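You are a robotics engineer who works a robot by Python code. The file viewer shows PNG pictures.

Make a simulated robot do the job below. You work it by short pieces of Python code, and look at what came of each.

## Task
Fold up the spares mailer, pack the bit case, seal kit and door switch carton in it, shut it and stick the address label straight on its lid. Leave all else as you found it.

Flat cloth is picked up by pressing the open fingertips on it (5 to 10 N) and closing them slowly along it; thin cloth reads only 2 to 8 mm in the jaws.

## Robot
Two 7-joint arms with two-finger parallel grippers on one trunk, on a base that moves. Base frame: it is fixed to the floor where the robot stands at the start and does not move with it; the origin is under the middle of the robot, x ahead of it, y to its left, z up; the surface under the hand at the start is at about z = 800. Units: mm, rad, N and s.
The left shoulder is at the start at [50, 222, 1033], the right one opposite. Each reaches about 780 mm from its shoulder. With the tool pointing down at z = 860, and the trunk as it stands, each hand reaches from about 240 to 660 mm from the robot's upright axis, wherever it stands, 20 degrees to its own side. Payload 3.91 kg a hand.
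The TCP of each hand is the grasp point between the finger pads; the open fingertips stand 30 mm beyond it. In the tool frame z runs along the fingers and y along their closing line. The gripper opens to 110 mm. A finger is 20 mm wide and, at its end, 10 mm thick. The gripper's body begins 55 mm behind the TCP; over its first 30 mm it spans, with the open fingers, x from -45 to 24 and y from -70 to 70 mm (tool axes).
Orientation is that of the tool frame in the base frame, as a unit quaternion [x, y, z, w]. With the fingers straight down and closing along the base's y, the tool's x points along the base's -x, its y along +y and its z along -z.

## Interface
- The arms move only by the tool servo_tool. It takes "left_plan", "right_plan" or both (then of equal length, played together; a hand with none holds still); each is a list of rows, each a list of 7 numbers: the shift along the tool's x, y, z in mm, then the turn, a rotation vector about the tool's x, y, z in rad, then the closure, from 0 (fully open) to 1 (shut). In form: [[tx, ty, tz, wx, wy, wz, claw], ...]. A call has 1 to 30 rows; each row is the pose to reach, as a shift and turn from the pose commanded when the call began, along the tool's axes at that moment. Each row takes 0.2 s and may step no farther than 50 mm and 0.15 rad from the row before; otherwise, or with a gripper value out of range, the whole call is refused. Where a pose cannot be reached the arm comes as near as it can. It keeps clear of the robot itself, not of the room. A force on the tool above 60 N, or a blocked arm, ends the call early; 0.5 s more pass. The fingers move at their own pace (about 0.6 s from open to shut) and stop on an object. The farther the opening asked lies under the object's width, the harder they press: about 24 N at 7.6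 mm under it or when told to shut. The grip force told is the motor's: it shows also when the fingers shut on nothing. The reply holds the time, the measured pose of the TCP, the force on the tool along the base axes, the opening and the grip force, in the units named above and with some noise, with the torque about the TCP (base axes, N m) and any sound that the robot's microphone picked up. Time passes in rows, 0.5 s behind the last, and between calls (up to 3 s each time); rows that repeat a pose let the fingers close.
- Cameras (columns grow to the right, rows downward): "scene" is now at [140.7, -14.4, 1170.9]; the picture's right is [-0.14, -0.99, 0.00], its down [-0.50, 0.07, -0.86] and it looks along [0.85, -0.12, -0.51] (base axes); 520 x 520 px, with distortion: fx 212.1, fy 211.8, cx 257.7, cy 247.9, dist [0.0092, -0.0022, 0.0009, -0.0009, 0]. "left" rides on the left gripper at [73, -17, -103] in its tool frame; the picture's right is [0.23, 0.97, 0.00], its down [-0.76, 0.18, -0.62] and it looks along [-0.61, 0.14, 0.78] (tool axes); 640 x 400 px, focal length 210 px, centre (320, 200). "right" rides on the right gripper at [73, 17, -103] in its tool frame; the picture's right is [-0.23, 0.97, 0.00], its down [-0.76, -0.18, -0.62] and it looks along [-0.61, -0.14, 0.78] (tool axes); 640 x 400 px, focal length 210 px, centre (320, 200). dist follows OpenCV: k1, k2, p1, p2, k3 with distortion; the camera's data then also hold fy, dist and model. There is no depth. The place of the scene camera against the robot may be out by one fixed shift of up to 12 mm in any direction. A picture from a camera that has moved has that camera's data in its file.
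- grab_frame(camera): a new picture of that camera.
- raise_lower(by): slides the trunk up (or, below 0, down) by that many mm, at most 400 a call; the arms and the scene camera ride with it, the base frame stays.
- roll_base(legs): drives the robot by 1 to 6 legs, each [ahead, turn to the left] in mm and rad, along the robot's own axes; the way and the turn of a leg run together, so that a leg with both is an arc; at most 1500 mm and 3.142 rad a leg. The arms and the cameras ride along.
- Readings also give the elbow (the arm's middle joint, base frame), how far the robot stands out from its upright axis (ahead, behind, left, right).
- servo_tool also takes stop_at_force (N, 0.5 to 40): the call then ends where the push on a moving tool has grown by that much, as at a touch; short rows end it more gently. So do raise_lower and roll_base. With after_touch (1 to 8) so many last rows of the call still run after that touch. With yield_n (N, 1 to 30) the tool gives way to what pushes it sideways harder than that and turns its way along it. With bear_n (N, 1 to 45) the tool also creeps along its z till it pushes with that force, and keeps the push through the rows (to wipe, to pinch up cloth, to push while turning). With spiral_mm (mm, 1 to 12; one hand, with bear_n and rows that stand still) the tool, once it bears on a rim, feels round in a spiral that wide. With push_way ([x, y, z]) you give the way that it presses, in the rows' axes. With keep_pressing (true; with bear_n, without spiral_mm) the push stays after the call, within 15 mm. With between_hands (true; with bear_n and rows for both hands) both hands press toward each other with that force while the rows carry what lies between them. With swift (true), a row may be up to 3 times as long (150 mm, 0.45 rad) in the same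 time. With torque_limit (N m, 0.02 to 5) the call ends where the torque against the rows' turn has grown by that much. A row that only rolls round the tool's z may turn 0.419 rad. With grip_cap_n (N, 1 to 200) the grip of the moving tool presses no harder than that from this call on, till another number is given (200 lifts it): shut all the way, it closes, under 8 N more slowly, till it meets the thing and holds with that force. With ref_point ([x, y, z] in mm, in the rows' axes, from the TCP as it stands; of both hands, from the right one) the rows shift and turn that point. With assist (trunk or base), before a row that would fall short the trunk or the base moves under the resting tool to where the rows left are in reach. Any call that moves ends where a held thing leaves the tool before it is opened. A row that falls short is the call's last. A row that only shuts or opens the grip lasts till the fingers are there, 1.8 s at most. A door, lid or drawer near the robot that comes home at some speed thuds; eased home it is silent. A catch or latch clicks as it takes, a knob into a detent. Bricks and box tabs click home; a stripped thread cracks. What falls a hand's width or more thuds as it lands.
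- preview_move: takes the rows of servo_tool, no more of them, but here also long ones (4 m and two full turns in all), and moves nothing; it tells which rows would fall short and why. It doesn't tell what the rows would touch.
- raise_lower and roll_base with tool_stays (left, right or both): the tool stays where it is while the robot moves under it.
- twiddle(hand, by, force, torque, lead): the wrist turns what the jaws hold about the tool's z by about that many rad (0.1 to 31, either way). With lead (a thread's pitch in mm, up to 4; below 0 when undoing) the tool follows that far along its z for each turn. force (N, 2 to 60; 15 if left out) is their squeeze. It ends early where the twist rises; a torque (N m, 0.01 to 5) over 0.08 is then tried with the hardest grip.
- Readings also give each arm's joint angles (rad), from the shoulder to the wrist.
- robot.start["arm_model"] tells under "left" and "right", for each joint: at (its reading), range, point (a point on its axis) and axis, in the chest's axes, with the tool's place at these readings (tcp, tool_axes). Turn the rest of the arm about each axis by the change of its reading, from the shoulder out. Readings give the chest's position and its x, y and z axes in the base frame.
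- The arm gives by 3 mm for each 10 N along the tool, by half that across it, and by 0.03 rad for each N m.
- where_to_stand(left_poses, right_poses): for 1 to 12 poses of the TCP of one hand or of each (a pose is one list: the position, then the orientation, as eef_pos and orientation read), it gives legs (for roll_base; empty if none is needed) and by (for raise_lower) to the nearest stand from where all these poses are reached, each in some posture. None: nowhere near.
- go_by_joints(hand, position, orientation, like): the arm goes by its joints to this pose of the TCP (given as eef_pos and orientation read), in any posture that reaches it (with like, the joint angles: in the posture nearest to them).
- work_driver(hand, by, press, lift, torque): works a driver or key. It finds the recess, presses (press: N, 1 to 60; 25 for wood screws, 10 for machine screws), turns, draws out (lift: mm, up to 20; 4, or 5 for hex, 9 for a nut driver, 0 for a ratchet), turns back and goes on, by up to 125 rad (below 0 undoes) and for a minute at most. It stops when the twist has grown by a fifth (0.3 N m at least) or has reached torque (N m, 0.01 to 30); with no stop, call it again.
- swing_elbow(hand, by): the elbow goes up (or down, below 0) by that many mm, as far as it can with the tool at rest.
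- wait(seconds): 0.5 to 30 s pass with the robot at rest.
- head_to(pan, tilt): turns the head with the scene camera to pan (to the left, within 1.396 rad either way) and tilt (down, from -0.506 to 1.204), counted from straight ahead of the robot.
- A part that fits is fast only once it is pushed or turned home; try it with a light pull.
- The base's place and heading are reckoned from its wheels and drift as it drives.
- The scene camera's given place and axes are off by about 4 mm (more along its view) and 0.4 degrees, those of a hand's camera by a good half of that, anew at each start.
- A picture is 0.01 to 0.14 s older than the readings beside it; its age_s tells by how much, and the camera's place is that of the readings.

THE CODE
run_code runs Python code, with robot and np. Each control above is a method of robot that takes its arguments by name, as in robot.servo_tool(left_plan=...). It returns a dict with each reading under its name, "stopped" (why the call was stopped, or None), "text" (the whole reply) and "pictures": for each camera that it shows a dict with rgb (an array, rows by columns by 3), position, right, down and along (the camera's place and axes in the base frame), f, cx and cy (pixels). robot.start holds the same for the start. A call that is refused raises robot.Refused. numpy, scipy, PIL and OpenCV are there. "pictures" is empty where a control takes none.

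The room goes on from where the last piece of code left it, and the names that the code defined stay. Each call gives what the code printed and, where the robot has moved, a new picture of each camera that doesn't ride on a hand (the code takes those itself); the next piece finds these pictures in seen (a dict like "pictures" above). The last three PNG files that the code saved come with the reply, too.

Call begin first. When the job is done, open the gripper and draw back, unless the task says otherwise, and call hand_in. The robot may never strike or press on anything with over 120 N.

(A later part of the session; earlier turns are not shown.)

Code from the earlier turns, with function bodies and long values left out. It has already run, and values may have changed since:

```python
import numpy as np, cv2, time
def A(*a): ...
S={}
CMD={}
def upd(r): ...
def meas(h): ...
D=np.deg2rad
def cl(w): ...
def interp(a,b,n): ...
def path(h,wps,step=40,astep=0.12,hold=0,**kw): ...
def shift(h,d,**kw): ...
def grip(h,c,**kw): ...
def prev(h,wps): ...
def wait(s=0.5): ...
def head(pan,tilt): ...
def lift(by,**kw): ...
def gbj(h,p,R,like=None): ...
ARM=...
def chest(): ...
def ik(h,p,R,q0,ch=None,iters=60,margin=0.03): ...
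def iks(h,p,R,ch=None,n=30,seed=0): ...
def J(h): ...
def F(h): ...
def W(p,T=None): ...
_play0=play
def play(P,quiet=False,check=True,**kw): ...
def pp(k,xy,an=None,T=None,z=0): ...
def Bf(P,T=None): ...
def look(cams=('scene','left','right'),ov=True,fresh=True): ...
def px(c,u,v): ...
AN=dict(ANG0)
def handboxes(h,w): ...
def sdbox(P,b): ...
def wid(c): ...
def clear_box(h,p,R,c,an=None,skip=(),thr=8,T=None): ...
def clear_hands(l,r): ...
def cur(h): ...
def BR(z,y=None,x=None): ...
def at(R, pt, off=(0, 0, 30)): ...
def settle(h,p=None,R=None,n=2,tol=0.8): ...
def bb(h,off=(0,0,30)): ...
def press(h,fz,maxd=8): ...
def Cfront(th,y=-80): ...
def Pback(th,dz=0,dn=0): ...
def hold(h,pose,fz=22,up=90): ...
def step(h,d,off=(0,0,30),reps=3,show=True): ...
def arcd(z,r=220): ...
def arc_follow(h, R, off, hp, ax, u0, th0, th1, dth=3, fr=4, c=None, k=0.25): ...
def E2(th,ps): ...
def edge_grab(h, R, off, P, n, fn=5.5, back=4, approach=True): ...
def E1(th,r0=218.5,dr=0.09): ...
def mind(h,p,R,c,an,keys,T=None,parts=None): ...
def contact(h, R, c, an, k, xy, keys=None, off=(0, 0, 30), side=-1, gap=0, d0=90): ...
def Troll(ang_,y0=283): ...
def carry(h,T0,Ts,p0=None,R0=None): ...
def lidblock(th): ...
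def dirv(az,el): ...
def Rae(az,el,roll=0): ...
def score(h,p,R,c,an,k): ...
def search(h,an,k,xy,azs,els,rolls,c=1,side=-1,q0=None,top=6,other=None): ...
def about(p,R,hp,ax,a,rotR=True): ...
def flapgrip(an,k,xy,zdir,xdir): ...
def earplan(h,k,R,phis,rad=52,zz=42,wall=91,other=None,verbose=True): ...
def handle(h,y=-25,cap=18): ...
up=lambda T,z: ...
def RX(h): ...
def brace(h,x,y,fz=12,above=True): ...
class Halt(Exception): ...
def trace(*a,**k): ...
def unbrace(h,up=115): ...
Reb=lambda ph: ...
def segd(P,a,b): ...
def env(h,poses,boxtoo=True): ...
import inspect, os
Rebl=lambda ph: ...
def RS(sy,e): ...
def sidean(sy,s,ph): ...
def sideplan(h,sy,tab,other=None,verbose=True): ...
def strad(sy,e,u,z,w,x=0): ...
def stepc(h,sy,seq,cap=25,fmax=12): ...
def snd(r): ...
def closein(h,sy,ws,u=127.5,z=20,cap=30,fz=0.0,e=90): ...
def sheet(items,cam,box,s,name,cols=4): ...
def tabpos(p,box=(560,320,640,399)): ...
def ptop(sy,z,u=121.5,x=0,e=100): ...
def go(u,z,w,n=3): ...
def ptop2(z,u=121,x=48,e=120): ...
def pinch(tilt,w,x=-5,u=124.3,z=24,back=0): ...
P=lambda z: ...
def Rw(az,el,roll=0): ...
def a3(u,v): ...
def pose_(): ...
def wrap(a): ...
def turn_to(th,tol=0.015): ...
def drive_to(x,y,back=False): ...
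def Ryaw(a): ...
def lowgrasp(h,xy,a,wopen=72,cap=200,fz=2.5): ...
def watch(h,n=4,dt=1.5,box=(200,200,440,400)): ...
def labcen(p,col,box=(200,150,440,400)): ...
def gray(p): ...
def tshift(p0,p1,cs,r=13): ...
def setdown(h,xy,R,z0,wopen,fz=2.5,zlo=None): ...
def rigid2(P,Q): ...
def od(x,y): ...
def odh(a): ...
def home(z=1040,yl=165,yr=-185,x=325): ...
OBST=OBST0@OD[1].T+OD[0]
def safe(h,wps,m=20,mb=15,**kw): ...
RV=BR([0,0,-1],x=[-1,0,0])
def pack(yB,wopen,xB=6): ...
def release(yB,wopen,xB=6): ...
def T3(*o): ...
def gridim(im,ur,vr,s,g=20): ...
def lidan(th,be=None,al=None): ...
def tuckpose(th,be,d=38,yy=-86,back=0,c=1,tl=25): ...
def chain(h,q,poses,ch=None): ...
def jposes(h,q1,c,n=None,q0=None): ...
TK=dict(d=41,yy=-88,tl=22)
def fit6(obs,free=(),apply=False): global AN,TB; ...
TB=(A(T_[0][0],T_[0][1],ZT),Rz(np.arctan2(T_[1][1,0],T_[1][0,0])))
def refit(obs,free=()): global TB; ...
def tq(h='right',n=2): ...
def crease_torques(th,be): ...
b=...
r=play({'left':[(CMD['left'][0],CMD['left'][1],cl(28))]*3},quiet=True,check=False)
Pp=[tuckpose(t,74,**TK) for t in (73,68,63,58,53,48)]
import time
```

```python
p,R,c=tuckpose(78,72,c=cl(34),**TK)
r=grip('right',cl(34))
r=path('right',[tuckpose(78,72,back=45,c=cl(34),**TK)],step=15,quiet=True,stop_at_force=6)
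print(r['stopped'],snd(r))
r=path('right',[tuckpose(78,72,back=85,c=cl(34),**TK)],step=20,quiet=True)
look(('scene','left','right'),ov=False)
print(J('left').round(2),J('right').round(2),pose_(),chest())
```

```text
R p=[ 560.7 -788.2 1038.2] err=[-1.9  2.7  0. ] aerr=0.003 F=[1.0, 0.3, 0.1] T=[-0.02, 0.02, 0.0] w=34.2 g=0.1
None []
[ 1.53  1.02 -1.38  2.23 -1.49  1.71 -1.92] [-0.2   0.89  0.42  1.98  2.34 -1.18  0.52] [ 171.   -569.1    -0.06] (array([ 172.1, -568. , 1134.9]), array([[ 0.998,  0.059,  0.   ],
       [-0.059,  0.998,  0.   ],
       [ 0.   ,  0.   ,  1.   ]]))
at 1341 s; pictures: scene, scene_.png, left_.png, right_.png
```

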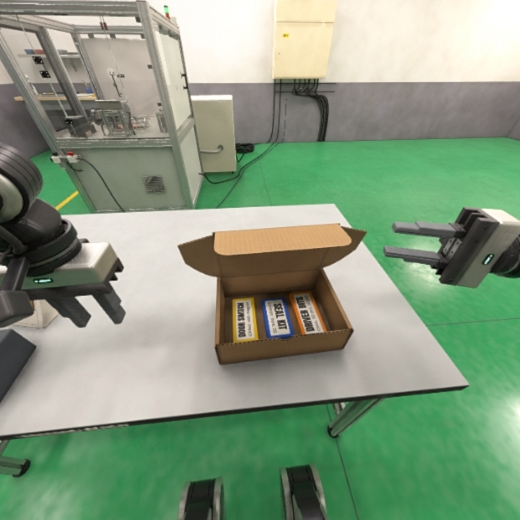

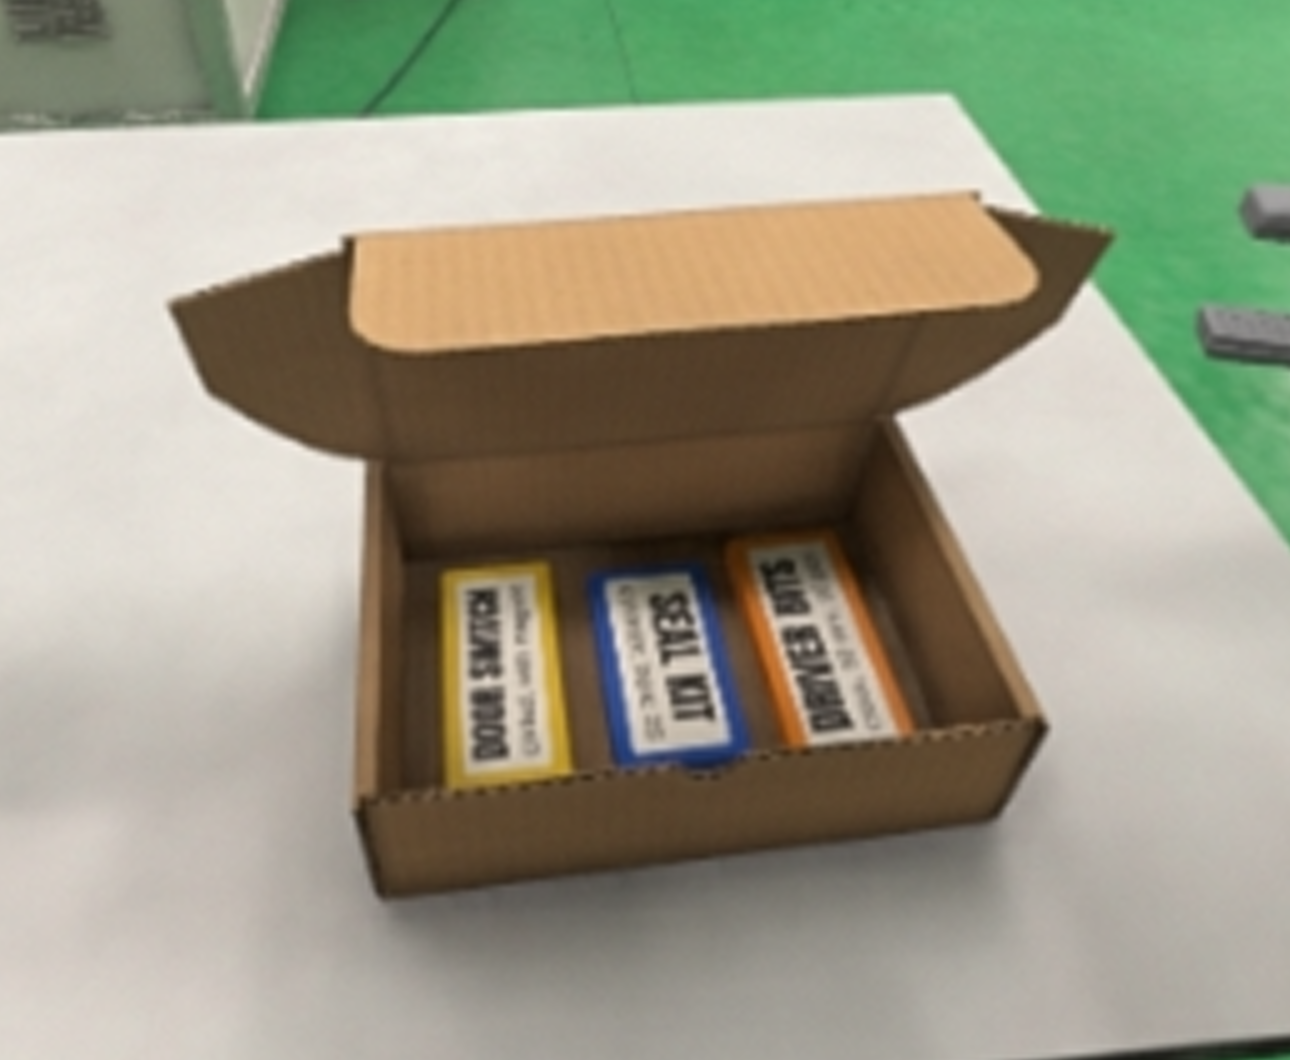

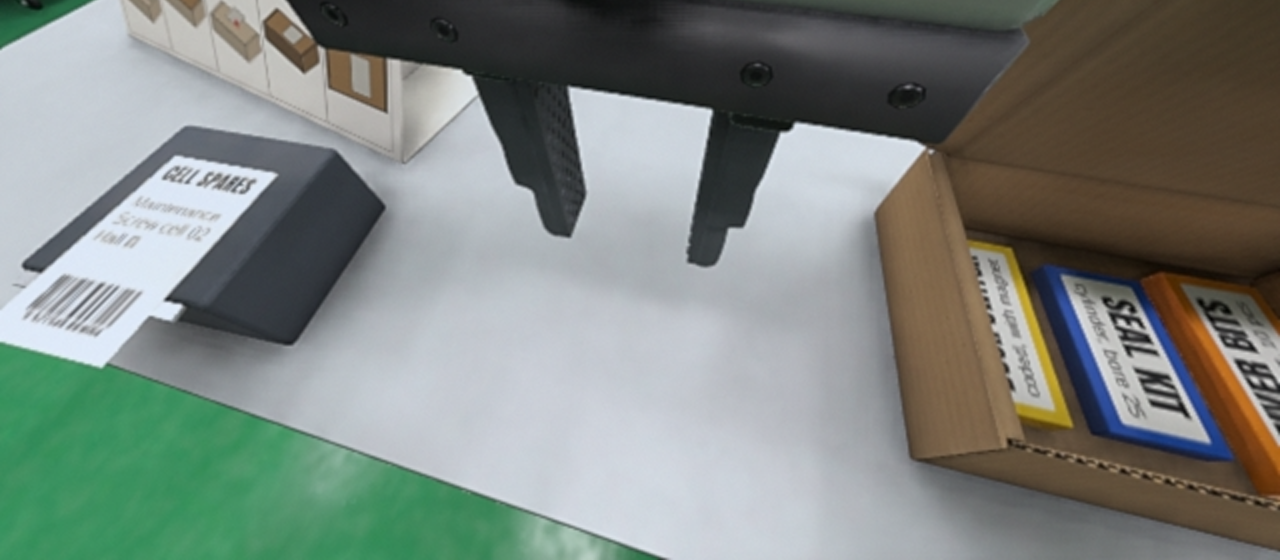

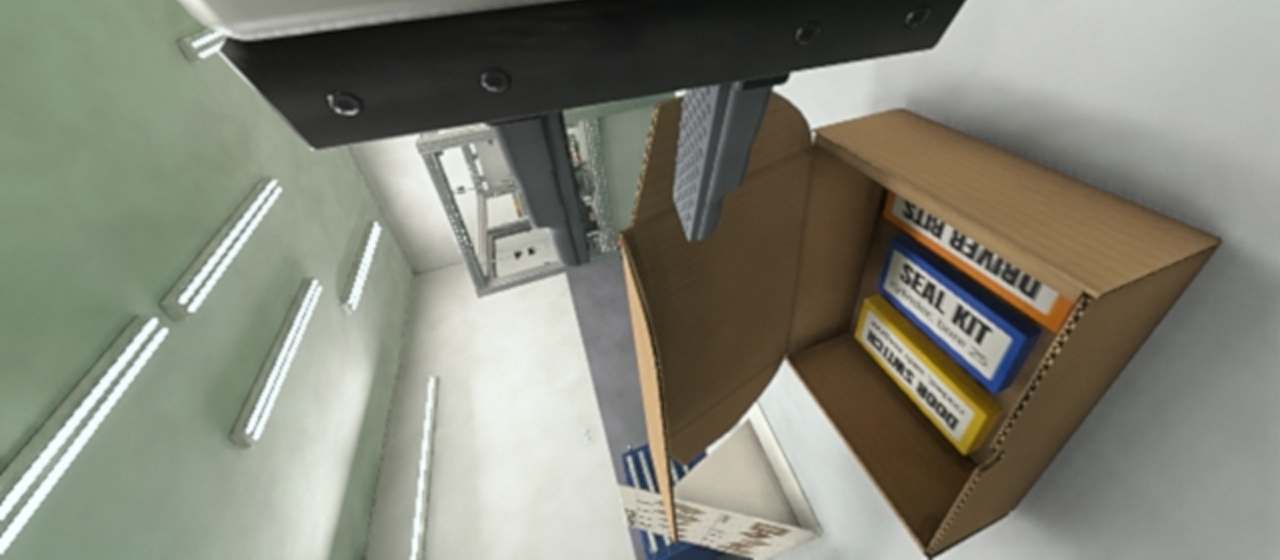

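```python
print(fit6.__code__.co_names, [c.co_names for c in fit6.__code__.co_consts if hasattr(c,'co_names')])
print(px('scene',0,0),px('scene',1290,1060),px('left',1280,560),px('right',0,0))
obs=[('right',1220,242,'B',(-81.5,-126,0)),('right',903,109,'B',(81.5,-126,0)),('right',1088,294,'B',(-80,-120,78)),('right',928,553,'B',(-80,120,78)),
('left',916,459,'B',(-81.5,126,0)),('left',876,214,'B',(81.5,126,0)),('left',1008,441,'B',(-80,120,78)),
('right',622,236,'lid',(313,-113.5)),('right',687,464,'dustL',(284,180)),('right',660,102,'dustR',(284,-180)),
('scene',168,302,'dustL',(284,180)),('scene',1114,233,'dustR',(284,-180)),('scene',345,238,'lid',(313,113.5)),('scene',977,192,'lid',(313,-113.5)),('scene',382,897,'B',(-81.5,126,0)),('scene',998,816,'B',(-81.5,-126,0)),
('scene',415,351,'tuck',(382,92)),('scene',1005,303,'tuck',(382,-92))]
T,an=fit6(obs,('lid','dustL','dustR','tuck'))
print(T,an)
```

```text
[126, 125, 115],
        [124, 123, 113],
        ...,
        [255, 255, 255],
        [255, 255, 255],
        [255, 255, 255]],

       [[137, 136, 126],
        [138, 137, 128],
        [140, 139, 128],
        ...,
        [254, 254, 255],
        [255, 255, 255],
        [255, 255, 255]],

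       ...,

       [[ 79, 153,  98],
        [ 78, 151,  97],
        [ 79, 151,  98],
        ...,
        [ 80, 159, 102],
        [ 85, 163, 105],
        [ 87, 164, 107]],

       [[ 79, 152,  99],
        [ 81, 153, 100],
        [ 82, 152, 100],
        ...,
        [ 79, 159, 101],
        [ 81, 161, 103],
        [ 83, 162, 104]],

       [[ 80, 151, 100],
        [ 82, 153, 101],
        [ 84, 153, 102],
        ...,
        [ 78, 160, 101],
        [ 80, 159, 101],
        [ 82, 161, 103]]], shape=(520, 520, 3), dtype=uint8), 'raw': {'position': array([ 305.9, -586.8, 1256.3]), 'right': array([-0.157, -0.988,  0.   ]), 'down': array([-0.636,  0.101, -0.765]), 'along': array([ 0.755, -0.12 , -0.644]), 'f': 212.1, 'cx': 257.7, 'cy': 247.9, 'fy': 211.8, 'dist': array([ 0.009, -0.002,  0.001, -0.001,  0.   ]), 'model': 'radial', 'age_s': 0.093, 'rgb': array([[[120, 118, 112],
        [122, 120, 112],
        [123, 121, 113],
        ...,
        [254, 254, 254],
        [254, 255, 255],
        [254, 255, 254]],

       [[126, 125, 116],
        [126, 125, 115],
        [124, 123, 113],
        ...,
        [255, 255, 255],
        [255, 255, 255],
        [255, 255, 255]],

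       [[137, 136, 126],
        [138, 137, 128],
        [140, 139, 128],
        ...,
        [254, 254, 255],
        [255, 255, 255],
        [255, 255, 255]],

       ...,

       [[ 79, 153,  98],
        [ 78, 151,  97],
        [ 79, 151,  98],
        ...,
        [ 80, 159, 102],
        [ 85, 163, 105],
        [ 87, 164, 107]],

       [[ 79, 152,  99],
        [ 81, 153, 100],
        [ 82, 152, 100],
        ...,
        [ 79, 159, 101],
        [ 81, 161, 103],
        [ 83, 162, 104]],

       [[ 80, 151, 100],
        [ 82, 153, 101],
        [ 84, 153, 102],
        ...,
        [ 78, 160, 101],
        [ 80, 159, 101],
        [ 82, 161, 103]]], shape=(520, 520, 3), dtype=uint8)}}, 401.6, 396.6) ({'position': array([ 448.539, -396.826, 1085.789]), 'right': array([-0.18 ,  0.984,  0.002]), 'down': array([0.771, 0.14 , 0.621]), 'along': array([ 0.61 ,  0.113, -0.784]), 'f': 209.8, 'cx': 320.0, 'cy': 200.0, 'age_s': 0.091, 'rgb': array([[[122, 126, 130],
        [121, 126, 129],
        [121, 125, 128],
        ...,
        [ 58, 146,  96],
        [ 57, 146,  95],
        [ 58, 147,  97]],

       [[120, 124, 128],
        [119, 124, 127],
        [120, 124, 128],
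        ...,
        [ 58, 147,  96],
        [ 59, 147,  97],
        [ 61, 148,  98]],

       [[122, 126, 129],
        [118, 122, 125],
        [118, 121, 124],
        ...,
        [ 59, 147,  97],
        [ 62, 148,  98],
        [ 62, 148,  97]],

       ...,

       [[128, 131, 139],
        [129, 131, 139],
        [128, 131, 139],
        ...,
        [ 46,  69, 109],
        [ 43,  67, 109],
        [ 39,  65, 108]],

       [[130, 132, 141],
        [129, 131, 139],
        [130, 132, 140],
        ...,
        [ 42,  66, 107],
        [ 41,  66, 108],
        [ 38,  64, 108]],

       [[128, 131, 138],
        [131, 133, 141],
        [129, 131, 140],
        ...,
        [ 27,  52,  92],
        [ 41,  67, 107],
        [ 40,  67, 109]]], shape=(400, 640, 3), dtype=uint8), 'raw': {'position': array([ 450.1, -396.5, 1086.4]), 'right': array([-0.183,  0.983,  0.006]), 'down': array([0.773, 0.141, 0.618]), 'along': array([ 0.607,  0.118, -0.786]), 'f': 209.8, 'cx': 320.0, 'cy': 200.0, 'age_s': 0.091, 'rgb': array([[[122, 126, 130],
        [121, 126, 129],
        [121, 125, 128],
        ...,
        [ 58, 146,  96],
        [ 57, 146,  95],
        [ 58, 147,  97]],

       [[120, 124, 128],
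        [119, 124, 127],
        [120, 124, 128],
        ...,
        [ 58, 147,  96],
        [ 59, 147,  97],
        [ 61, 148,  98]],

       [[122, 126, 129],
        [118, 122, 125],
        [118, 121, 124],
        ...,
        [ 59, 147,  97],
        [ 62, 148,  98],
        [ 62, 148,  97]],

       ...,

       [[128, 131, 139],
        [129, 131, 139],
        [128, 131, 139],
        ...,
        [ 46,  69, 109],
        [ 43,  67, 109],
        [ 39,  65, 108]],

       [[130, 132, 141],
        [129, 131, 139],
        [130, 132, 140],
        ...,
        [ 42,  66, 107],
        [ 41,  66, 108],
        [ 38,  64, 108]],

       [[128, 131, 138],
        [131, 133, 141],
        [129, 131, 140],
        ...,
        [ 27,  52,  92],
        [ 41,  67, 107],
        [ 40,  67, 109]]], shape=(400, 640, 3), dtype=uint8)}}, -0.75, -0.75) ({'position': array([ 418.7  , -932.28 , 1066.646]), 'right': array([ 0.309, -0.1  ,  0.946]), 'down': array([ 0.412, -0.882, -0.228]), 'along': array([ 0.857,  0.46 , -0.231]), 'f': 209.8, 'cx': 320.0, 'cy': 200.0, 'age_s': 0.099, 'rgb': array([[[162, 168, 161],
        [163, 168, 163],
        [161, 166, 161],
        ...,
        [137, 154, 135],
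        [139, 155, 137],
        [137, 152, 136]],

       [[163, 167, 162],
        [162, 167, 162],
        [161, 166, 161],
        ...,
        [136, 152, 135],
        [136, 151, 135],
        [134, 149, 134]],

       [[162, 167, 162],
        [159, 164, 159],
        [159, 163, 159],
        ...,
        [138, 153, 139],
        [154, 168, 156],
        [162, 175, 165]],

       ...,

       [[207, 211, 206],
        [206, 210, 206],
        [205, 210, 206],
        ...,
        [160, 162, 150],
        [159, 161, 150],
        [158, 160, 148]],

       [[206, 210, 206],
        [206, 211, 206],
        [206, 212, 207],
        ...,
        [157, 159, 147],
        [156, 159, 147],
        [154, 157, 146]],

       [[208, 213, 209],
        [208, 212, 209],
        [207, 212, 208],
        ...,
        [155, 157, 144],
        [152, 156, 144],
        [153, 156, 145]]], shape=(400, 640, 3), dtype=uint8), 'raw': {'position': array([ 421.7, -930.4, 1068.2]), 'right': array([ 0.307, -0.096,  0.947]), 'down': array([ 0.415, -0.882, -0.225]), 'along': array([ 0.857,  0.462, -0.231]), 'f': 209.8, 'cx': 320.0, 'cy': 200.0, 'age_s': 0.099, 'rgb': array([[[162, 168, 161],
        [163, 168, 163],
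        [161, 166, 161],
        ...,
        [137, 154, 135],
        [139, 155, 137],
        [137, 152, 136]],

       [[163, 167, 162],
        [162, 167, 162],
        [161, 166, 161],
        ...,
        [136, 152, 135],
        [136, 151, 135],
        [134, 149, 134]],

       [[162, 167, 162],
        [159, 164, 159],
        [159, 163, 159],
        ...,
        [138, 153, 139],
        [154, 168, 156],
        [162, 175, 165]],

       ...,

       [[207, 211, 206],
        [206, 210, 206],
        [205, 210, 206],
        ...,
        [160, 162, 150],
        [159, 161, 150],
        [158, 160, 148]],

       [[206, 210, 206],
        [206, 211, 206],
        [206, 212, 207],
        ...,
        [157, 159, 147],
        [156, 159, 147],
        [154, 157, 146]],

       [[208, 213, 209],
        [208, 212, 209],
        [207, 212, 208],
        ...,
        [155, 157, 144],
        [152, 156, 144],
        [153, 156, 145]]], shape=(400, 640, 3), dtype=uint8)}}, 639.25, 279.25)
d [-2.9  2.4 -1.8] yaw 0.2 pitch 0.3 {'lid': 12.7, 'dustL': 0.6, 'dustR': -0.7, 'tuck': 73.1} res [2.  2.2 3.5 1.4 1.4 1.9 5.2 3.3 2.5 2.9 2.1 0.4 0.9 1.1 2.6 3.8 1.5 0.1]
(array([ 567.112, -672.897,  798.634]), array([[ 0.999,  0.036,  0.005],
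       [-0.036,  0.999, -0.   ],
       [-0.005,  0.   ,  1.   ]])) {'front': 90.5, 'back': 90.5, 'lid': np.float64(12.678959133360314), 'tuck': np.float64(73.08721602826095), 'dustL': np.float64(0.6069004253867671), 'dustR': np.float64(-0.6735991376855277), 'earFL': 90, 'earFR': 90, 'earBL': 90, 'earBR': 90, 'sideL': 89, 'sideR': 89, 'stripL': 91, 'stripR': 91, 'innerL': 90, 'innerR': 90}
at 1341 s; pictures: none, as the robot has not moved
```

```python
refit(obs,('lid','dustL','dustR','tuck'))
print({k:round(float(AN[k]),1) for k in ('lid','tuck','dustL','dustR','back')})
def dustpose(h,th,al,s=110,d=40,phi=50,back=0,c=1,be=None):
    sy=1 if h=='left' else -1; f=D(phi)
    p,R=flapgrip(lidan(th,be,al),'dustL' if sy>0 else 'dustR',(157.5+s,sy*(113.5+d)),(-np.sin(f),-sy*np.cos(f),0),(np.cos(f),-sy*np.sin(f),0))
    return (p-R[:,2]*back,R,c)
for phi in (40,50,58):
  for h in ('left','right'):
    for th,al,w in ((77,0,3),(77,45,3),(77,95,3),(60,95,3),(45,95,3),(36,95,3),(36,95,16)):
        p,R,c=dustpose(h,th,al,phi=phi,c=cl(w))
        if h=='left': print(phi,h,th,al,w,np.round(Bf(p)),clear_box(h,p,R,c,lidan(th,None,al),skip=('dustL','dustR'),thr=15))
print(clear_hands(dustpose('left',36,95),dustpose('right',36,95)))
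s=iks('left',*dustpose('left',77,0)[:2]); print(type(s),len(s),s[:2])
```

```text
d [-2.9  2.4 -1.8] yaw 0.2 pitch 0.3 {'lid': 12.7, 'dustL': 0.6, 'dustR': -0.7, 'tuck': 73.1} res [2.  2.2 3.5 1.4 1.4 1.9 5.2 3.3 2.5 2.9 2.1 0.4 0.9 1.1 2.6 3.8 1.5 0.1]
[ 567.1 -672.9  800.4] -2.04
{'lid': 12.7, 'tuck': 73.1, 'dustL': 0.6, 'dustR': -0.7, 'back': 90.5}
40 left 77 0 3 [ 50. 176. 205.] {}
40 left 77 45 3 [  7. 158. 195.] {}
40 left 77 95 3 [-11. 108. 191.] {}
40 left 60 95 3 [-40. 108. 160.] {}
40 left 45 95 3 [-56. 108. 126.] {}
40 left 36 95 3 [-62. 108. 104.] {'front:fin+': 11.4, 'front:fin-': 10.4, 'earFL:fin-': 12.3, 'sideL:fin-': 9.0, 'stripL:fin-': 9.5, 'innerL:fin-': 9.7, 'table:wrist': 1.2}
40 left 36 95 16 [-62. 108. 104.] {'front:fin+': 11.8, 'front:fin-': 10.4, 'earFL:fin-': 12.3, 'sideL:tip-': 15.0, 'sideL:fin-': 8.6, 'stripL:tip-': 15.0, 'stripL:fin-': 9.3, 'innerL:fin-': 9.7, 'table:wrist': 1.2}
50 left 77 0 3 [ 49. 173. 209.] {}
50 left 77 45 3 [  9. 155. 199.] {}
50 left 77 95 3 [ -8. 108. 195.] {'tuck:fin+': 11.1, 'tuck:body': 12.4}
50 left 60 95 3 [-38. 108. 165.] {'tuck:fin+': 11.1, 'tuck:body': 12.4}
50 left 45 95 3 [-56. 108. 131.] {'tuck:fin+': 11.1, 'tuck:body': 12.4}
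50 left 36 95 3 [-63. 108. 109.] {'tuck:fin+': 11.1, 'tuck:body': 12.4}
50 left 36 95 16 [-63. 108. 109.] {'tuck:fin+': 10.7, 'tuck:body': 12.4}
58 left 77 0 3 [ 49. 169. 211.] {}
58 left 77 45 3 [ 10. 153. 202.] {}
58 left 77 95 3 [ -5. 109. 198.] {'tuck:fin+': 1.5, 'tuck:fin-': 7.7, 'tuck:body': 10.5}
58 left 60 95 3 [-37. 109. 168.] {'tuck:fin+': 1.5, 'tuck:fin-': 7.7, 'tuck:body': 10.5}
58 left 45 95 3 [-56. 109. 135.] {'tuck:fin+': 1.5, 'tuck:fin-': 7.7, 'tuck:body': 10.5}
58 left 36 95 3 [-63. 109. 114.] {'tuck:fin+': 1.5, 'tuck:fin-': 7.7, 'tuck:body': 10.5}
58 left 36 95 16 [-63. 109. 114.] {'tuck:fin+': 1.0, 'tuck:fin-': 12.7, 'tuck:body': 10.5}
(55.4, 'body/body')
<class 'list'> 15 [(np.float64(0.5591768770160079), array([ 1.057,  0.794, -0.866,  1.954, -1.594,  1.288, -0.631]), array([[ 231.262, -413.398, 1134.9  ],
       [ 235.036, -349.108, 1134.9  ],
       [ 293.173, -288.67 , 1104.146],
       [ 443.997, -159.331, 1038.308],
       [ 504.1  , -223.993, 1071.42 ],
       [ 594.311, -378.687, 1150.727],
       [ 602.517, -414.4  , 1109.712]])), (np.float64(0.5591071661926124), array([ 0.996,  0.754, -0.781,  1.954, -1.632,  1.349, -0.634]), array([[ 231.262, -413.398, 1134.9  ],
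       [ 235.036, -349.108, 1134.9  ],
       [ 293.162, -291.244, 1099.522],
       [ 443.959, -167.503, 1023.629],
       [ 504.069, -229.809, 1060.976],
       [ 594.295, -378.676, 1150.727],
       [ 602.502, -414.392, 1109.713]]))]
at 1341 s; pictures: none, as the robot has not moved
```

```python
DK=dict(s=104,d=40,phi=50)
def dseq(h,thend=38):
    S=[dustpose(h,77,0,back=b,**DK) for b in (70,35,0)]
    S+=[dustpose(h,77,a,**DK) for a in np.arange(8,97,8)]
    S+=[dustpose(h,t,96,**DK) for t in np.linspace(72,thend,8)]
    S+=[dustpose(h,thend,96,back=b,**DK) for b in (25,50)]
    return S
def chB(x,y,z): 
    P=W(A(x,y,0)); return (A(P[0],P[1],z),TB[1].copy())
t0=time.time()
for xr in (-520,-560,-600,-640):
  for z in (1000,1080,1160):
    ch=chB(xr,0,z); out=[]
    for h in ('left',):
        S=dseq(h); best=[]
        for mg,q,pts in iks(h,*S[-1][:2],ch=ch,n=10):
            m,q2=chain(h,q,S[::-1],ch)
            if m>0: best.append((m,tuple(q2.round(1)),tuple(q.round(1))))
        best.sort(reverse=True); out.append([(float(b[0]),[float(x) for x in b[1]],[float(x) for x in b[2]]) for b in best[:2]])
    print(xr,z,out)
print(time.time()-t0, Bf(chest()[0]))
```

```text
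-520 1000 [[]]
-520 1080 [[]]
-520 1160 [[]]
-560 1000 [[]]
-560 1080 [[]]
-560 1160 [[]]
-600 1000 [[]]
-600 1080 [[]]
-600 1160 [[]]
-640 1000 [[]]
-640 1080 [[]]
-640 1160 [[]]
Traceback (most recent call last):
  File "code205", line 22, in <module>
    print(time.time()-t0, Bf(chest()[0]))
                             ~~~~~^^
TypeError: list indices must be integers or slices, not str
at 1341 s; pictures: none, as the robot has not moved
```

```python
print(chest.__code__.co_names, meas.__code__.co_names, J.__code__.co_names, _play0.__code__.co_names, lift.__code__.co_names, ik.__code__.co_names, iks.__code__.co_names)
import types, builtins
used=set()
def names(co):
    s=set()
    import dis
    for i in dis.get_instructions(co):
        if i.opname in('LOAD_GLOBAL','STORE_GLOBAL'): s.add(i.argval)
    for c in co.co_consts:
        if hasattr(c,'co_names'): s|=names(c)
    return s
for n_,f_ in list(globals().items()):
    if isinstance(f_,types.FunctionType) and f_.__globals__ is globals(): used|=names(f_.__code__)
print(sorted((n_,type(globals().get(n_)).__name__) for n_ in used if not hasattr(builtins,n_) and not isinstance(globals().get(n_),(types.FunctionType,types.ModuleType))))
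```

```text
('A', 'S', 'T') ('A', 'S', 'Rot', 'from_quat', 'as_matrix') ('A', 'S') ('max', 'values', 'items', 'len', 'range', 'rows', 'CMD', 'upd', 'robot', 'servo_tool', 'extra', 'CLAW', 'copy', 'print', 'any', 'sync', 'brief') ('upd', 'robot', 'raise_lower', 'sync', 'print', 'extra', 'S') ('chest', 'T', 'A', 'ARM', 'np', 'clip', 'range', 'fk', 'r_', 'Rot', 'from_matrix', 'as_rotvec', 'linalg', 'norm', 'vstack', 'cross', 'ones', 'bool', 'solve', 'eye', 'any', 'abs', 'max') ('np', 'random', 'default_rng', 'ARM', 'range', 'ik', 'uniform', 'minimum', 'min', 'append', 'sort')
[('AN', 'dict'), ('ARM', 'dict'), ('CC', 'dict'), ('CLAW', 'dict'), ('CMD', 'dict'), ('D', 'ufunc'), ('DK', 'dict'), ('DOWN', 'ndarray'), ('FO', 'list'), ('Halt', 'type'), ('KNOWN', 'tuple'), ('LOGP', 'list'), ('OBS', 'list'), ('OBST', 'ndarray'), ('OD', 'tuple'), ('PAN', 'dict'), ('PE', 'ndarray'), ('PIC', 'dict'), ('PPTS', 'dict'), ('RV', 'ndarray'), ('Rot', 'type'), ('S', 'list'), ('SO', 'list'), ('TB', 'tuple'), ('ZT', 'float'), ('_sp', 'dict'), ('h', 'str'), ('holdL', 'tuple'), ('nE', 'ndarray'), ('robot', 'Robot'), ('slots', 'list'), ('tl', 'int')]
at 1341 s; pictures: none, as the robot has not moved
```

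```python
S={}
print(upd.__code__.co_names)
r=upd(robot.wait(seconds=0.5))
print(list(S.keys()))
print(chest(),J('left'),Bf(chest()[0]))
def dseq(h,thend=38):
    Q=[dustpose(h,77,0,back=b,**DK) for b in (70,35,0)]
    Q+=[dustpose(h,77,a,**DK) for a in np.arange(8,97,8)]
    Q+=[dustpose(h,t,96,**DK) for t in np.linspace(72,thend,8)]
    Q+=[dustpose(h,thend,96,back=b,**DK) for b in (25,50)]
    return Q
def probe(h,Q,ch,n=8):
    return [round(float(x[0][0]),2) if x else None for x in (iks(h,*pz[:2],ch=ch,n=n) for pz in Q)]
Q=dseq('left'); Q=[Q[i] for i in (0,2,8,14,18,22,24)]
t0=time.time()
for xr in (-520,-600,-680):
  for z in (950,1050,1150,1250):
    print(xr,z,probe('left',Q,chB(xr,0,z)))
print(time.time()-t0); print(ARM['left']['rng'])
```

```text
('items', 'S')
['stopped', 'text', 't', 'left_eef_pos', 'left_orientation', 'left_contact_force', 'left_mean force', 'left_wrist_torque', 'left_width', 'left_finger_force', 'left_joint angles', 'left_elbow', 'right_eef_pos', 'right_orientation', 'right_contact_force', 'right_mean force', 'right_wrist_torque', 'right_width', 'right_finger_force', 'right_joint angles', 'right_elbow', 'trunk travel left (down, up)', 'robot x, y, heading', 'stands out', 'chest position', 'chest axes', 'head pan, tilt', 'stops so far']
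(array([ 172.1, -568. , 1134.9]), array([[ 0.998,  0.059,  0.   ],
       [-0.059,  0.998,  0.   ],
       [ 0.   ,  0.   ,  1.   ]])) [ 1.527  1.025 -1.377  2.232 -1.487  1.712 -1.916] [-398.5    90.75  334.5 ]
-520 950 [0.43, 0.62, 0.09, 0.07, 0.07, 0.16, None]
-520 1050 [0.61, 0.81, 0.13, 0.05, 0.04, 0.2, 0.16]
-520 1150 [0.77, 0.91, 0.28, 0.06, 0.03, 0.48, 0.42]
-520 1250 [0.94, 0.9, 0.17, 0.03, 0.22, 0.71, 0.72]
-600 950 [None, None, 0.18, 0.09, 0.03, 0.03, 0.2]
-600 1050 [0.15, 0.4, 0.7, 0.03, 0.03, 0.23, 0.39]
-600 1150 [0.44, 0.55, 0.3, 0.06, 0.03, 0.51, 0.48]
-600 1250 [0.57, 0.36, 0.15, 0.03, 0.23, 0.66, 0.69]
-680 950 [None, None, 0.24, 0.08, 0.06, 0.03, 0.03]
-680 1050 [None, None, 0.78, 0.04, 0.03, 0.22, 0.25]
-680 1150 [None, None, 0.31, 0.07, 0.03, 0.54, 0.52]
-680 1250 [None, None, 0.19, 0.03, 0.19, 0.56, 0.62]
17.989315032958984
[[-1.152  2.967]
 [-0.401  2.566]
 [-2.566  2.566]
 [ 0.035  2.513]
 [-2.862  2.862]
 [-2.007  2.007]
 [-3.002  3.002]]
at 1341 s; pictures: scene
```

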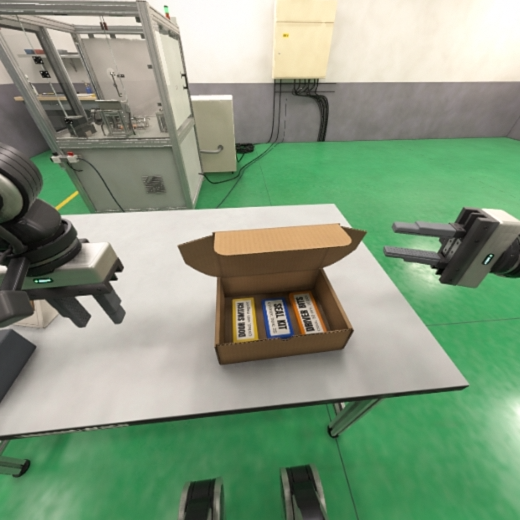

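```python
def dustpose(h,th,al,s=110,d=40,phi=50,back=0,c=1,be=None,cam=-1):
    sy=1 if h=='left' else -1; f=D(phi)
    p,R=flapgrip(lidan(th,be,al),'dustL' if sy>0 else 'dustR',(157.5+s,sy*(113.5+d)),(-np.sin(f),-sy*np.cos(f),0),(cam*np.cos(f),-cam*sy*np.sin(f),0))
    return (p-R[:,2]*back,R,c)
for s_,d_,phi in ((104,40,50),(100,40,45),(100,42,50),(96,42,52)):
    for th,al,w in ((77,0,3),(77,45,3),(77,96,3),(45,96,3),(38,96,16)):
        p,R,c=dustpose('left',th,al,s=s_,d=d_,phi=phi,c=cl(w))
        print(s_,d_,phi,th,al,w,np.round(Bf(p)),clear_box('left',p,R,c,lidan(th,None,al),skip=('dustL','dustR'),thr=18))
print(handboxes('left',3))
DK=dict(s=100,d=42,phi=50)
for xr in (-520,-560,-600,-640):
  for z in (1000,1080,1160,1240):
    ch=chB(xr,0,z); Q=dseq('left'); best=[]
    for mg,q,pts in iks('left',*Q[-1][:2],ch=ch,n=8):
        m,q2=chain('left',q,Q[::-1],ch)
        if m>0: best.append((float(m),[float(x) for x in q2.round(1)],[float(x) for x in q.round(1)]))
    best.sort(reverse=True); print(xr,z,best[:1])
```

```text
104 40 50 77 0 3 [ 51. 173. 203.] {}
104 40 50 77 45 3 [ 10. 155. 193.] {}
104 40 50 77 96 3 [ -7. 107. 189.] {'tuck:fin-': 14.6, 'tuck:body': 7.0}
104 40 50 45 96 3 [-52. 107. 127.] {'tuck:fin-': 14.6, 'tuck:body': 7.0}
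104 40 50 38 96 16 [-57. 107. 111.] {'tuck:fin-': 14.1, 'tuck:body': 7.0, 'table:cam': 2.4}
100 40 45 77 0 3 [ 52. 175. 197.] {}
100 40 45 77 45 3 [ 10. 157. 187.] {}
100 40 45 77 96 3 [ -7. 107. 183.] {'tuck:body': 6.3}
100 40 45 45 96 3 [-49. 107. 122.] {'tuck:body': 6.3, 'table:cam': 18.0}
100 40 45 38 96 16 [-54. 107. 106.] {'front:fin+': 13.1, 'front:fin-': 15.0, 'tuck:body': 6.3, 'earFL:fin+': 15.1, 'sideL:tip+': 15.4, 'sideL:fin+': 11.2, 'stripL:tip+': 15.4, 'stripL:fin+': 11.6, 'innerL:tip+': 15.8, 'innerL:fin+': 12.1, 'table:cam': -13.9, 'table:brk': 8.2}
100 42 50 77 0 3 [ 52. 175. 199.] {}
100 42 50 77 45 3 [  9. 157. 189.] {}
100 42 50 77 96 3 [ -8. 107. 185.] {'tuck:body': 5.2}
100 42 50 45 96 3 [-51. 107. 123.] {'tuck:body': 5.2}
100 42 50 38 96 16 [-55. 107. 107.] {'front:fin+': 16.5, 'tuck:body': 5.2, 'sideL:tip+': 16.0, 'sideL:fin+': 14.6, 'stripL:tip+': 16.0, 'stripL:fin+': 14.8, 'innerL:tip+': 16.3, 'innerL:fin+': 15.3, 'table:cam': -1.6}
96 42 52 77 0 3 [ 52. 174. 196.] {}
96 42 52 77 45 3 [ 11. 156. 186.] {}
96 42 52 77 96 3 [ -6. 107. 182.] {'tuck:body': 1.2}
96 42 52 45 96 3 [-48. 107. 121.] {'tuck:body': 1.2}
96 42 52 38 96 16 [-52. 107. 105.] {'front:fin+': 15.9, 'tuck:body': 1.2, 'earFL:fin+': 17.9, 'sideL:tip+': 14.3, 'sideL:fin+': 14.1, 'stripL:tip+': 14.3, 'stripL:fin+': 14.1, 'innerL:tip+': 14.7, 'innerL:fin+': 14.6, 'table:cam': 1.6}
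{'tip+': ((-10, 10), (1.5, 11.5), (5, 30)), 'tip-': ((-10, 10), (-11.5, -1.5), (5, 30)), 'fin+': ((-10, 10), (1.5, 17.5), (-55, 5)), 'fin-': ((-10, 10), (-17.5, -1.5), (-55, 5)), 'body': ((-45, 24), (-72, 72), (-105, -55)), 'flange': ((-38, 38), (-38, 38), (-150, -105)), 'wrist': ((-45, 45), (-45, 45), (-235, -150)), 'cam': ((58, 104), (-41, 3), (-138, -88)), 'brk': ((35, 80), (-22, -2), (-155, -120))}
-520 1000 []
-520 1080 []
-520 1160 []
-520 1240 [(0.03, [0.9, 0.5, -0.3, 1.3, 1.3, -1.7, -1.3], [-0.4, -0.3, -0.2, 1.8, -2.8, -0.3, 2.6])]
-560 1000 []
-560 1080 []
-560 1160 [(0.34, [1.2, 0.5, -0.5, 1.0, 1.5, -1.7, -1.3], [0.1, 0.4, -0.8, 1.9, -1.2, -1.0, 1.5])]
-560 1240 [(0.47, [1.1, 0.5, -0.6, 1.0, 1.5, -1.5, -1.4], [-0.1, 0.2, -0.7, 1.7, -1.6, -0.8, 1.8])]
-600 1000 []
-600 1080 []
-600 1160 []
-600 1240 []
-640 1000 []
-640 1080 []
-640 1160 []
-640 1240 []
at 1341 s; pictures: none, as the robot has not moved
```

```python
print(OBST.min(0),OBST.max(0),S['trunk travel left (down, up)'],S['stands out'])
DK=dict(s=110,d=44,phi=53)
for th,al,w in ((77,0,3),(77,96,3),(77,96,16),(40,96,16)):
    p,R,c=dustpose('left',th,al,c=cl(w),**DK)
    print(th,al,w,np.round(Bf(p)),clear_box('left',p,R,c,lidan(th,None,al),skip=('dustL','dustR'),thr=22))
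r=lift(85)
shift('right',A(0,0,45),quiet=True); shift('left',A(0,0,30),quiet=True)
print(Bf(meas('left')[0]),Bf(meas('right')[0]),chest()[0],S['trunk travel left (down, up)'])
tgt=W(A(-562,0,0)); print(tgt,pose_())
import dis
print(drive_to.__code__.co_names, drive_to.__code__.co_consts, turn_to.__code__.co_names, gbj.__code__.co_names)
```

```text
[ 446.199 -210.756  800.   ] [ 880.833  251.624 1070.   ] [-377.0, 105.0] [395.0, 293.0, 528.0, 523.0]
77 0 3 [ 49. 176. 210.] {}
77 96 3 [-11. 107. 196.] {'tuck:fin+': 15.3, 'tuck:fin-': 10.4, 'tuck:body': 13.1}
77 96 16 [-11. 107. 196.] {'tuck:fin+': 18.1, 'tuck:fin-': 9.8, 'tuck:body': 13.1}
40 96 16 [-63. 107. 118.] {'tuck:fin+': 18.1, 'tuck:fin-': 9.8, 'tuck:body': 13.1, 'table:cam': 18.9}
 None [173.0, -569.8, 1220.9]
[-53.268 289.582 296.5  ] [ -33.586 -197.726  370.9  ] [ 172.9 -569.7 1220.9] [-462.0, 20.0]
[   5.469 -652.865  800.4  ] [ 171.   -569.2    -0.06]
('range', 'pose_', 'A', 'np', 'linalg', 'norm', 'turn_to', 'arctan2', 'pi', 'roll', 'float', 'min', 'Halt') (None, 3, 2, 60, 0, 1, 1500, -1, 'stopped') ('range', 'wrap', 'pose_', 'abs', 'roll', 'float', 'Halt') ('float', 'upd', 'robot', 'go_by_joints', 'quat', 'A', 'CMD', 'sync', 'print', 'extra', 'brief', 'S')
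at 1344 s; pictures: scene
```

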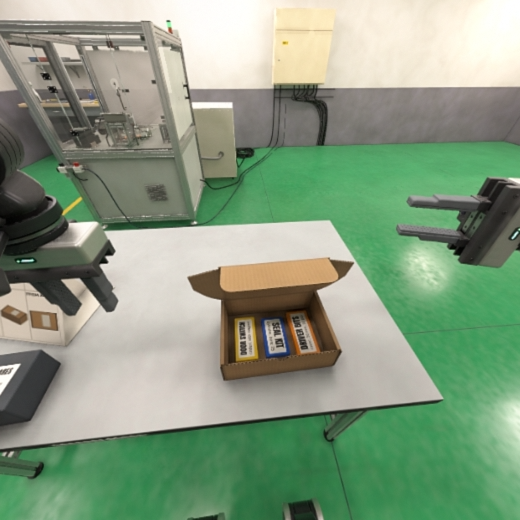

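```python
drive_to(tgt[0],tgt[1],back=True)
turn_to(D(-2.04))
print(pose_(),Bf(chest()[0]))
head(0,0.62)
look(('scene','left','right'))
```

```text
None [172.2, -569.6, 0.474]
 None [10.3, -653.1, 0.477]
 None [9.9, -652.4, -0.036]
[   9.9   -652.4     -0.036] [-557.592    0.722  419.9  ]
at 1351 s; pictures: scene, scene_.png, left_.png, right_.png
```

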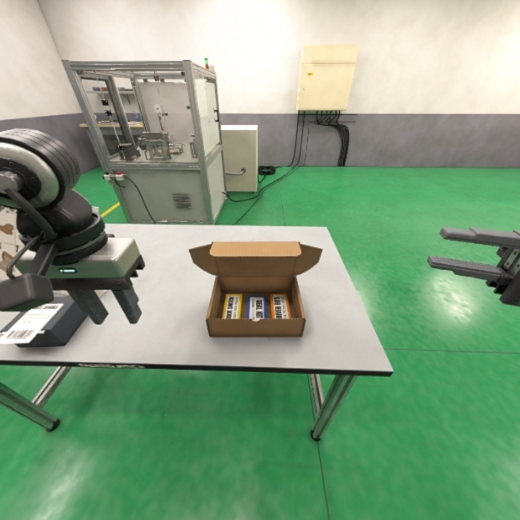

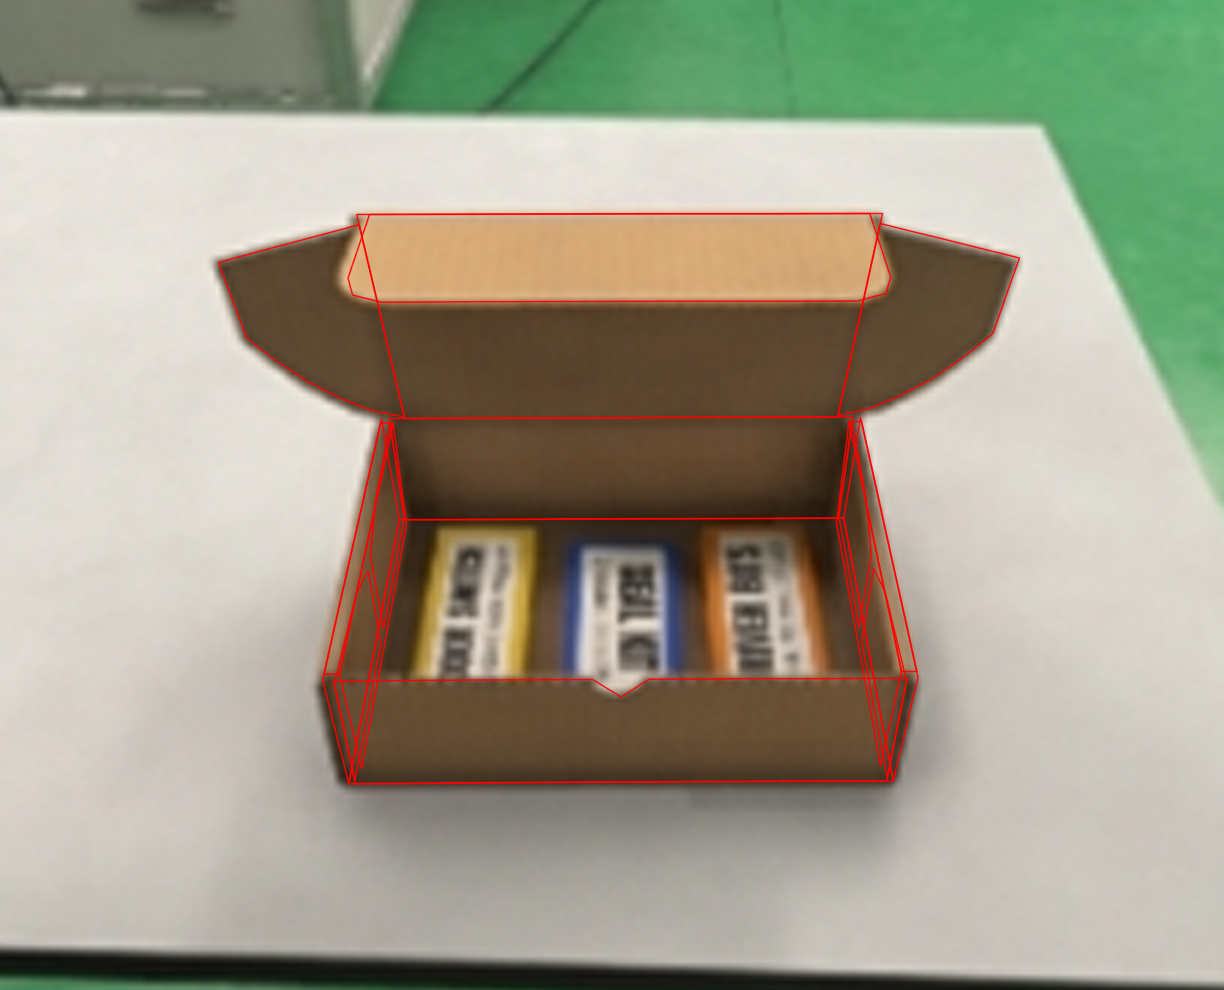

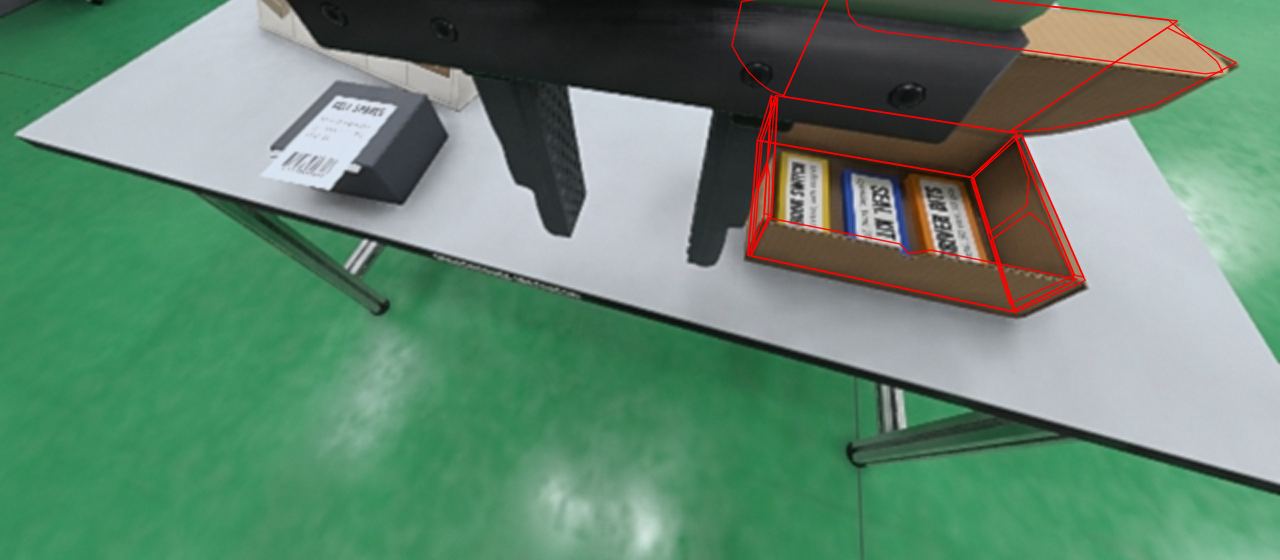

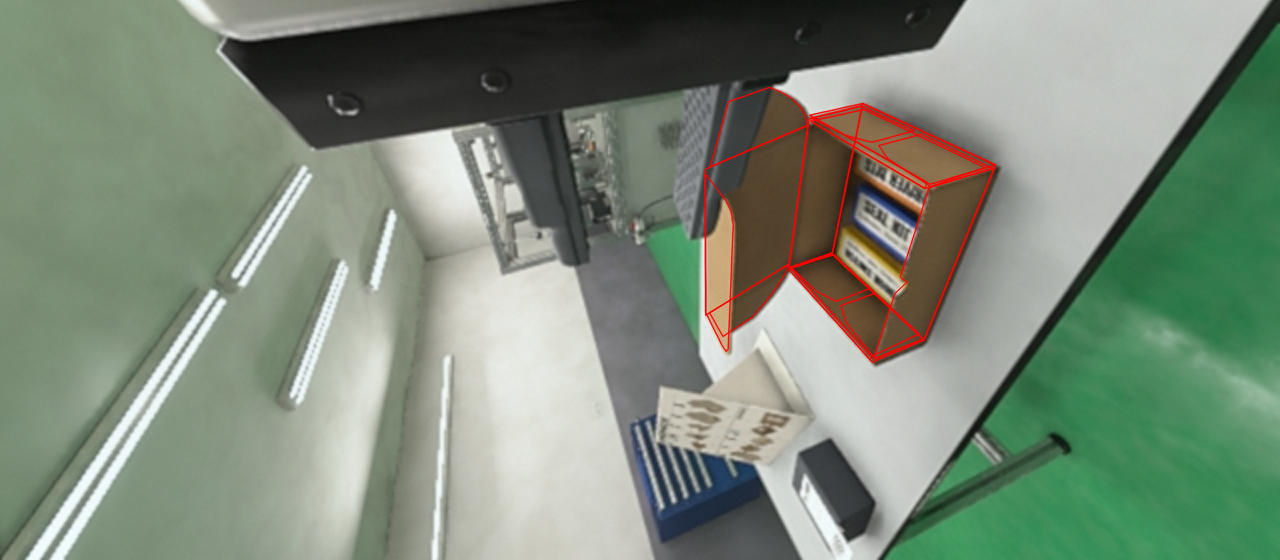

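```python
GO={}
for h in ('left','right'):
    Q=dseq(h,40); ch=chest(); best=[]
    for mg,q,pts in iks(h,*Q[-1][:2],ch=ch,n=14):
        m,q2=chain(h,q,Q[::-1],ch)
        if m>0: best.append((float(m),q2))
    best.sort(key=lambda b:-b[0]); print(h,[(b[0],b[1].round(2).tolist()) for b in best[:2]])
    wp=dustpose(h,77,50,back=170,c=cl(36),**DK)
    q=best[0][1]
    m,q=chain(h,q,[dustpose(h,77,a,back=70+2*a,**DK) for a in range(0,51,5)])
    GO[h]=(wp,q); print(m,q.round(2),J(h).round(2),Bf(wp[0]).round())
    P_=jposes(h,q,cl(36),n=12)
    print([np.round(Bf(x[0])).tolist() for x in P_[::2]])
    print([clear_box(h,*x,thr=40) for x in P_])
```

```text
left [(0.49, [1.17, 0.63, -0.77, 1.1, 1.58, -1.49, -1.33]), (0.03, [1.64, 0.75, -1.73, 1.09, 2.26, -1.13, -1.47])]
0.28 [ 0.79  1.19 -0.59  2.23  1.21 -1.13  0.17] [ 1.58  1.01 -1.32  2.2  -1.41  1.78 -1.92] [-104.  219.  313.]
[[-240.0, 151.0, 305.0], [-264.0, 68.0, 382.0], [-225.0, 51.0, 480.0], [-139.0, 93.0, 521.0], [-68.0, 156.0, 470.0], [-70.0, 204.0, 364.0]]
[{}, {}, {}, {}, {}, {}, {}, {}, {}, {}, {}, {}]
right [(0.48, [1.16, 0.59, -0.72, 1.08, 1.53, -1.52, -1.34]), (0.03, [1.64, 0.73, -1.75, 1.08, 2.28, -1.13, -1.48])]
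0.29 [ 0.73  1.12 -0.51  2.23  1.19 -1.19  0.14] [-0.16  0.96  0.48  2.01  2.39 -1.16  0.63] [-104. -219.  313.]
[[-181.0, -263.0, 360.0], [-169.0, -238.0, 340.0], [-156.0, -221.0, 324.0], [-142.0, -212.0, 313.0], [-127.0, -211.0, 307.0], [-112.0, -215.0, 310.0]]
[{}, {}, {}, {}, {}, {}, {}, {}, {}, {}, {}, {}]
at 1351 s; pictures: none, as the robot has not moved
```

```python
for h in ('right','left'):
    wp,q=GO[h]
    try:
        r=gbj(h,wp[0],wp[1],like=q.tolist()); print(h,J(h).round(2))
    except robot.Refused as e: print(h,'refused',e)
look(('scene','left','right'))
```

```text
None
R p=[ 455.5 -888.4 1114.5] err=[ 0.2 -0.2  0.6] aerr=0.003 F=[-0.2, 0.0, 0.9] T=[0.0, 0.02, -0.02] w=34.2 g=0.0 [0.74, 1.138, -0.534, 2.231, 1.189, -1.173, 0.148]
right [ 0.74  1.14 -0.53  2.23  1.19 -1.17  0.15]
 None
L p=[ 471.  -450.1 1113.4] err=[ 0.   0.1 -0.5] aerr=0.005 F=[-0.3, 0.2, -0.1] T=[-0.05, 0.0, -0.02] w=40.2 g=0.1 [0.799, 1.182, -0.597, 2.234, 1.211, -1.143, 0.176]
left [ 0.8   1.18 -0.6   2.23  1.21 -1.14  0.18]
at 1359 s; pictures: scene, scene_.png, left_.png, right_.png
```

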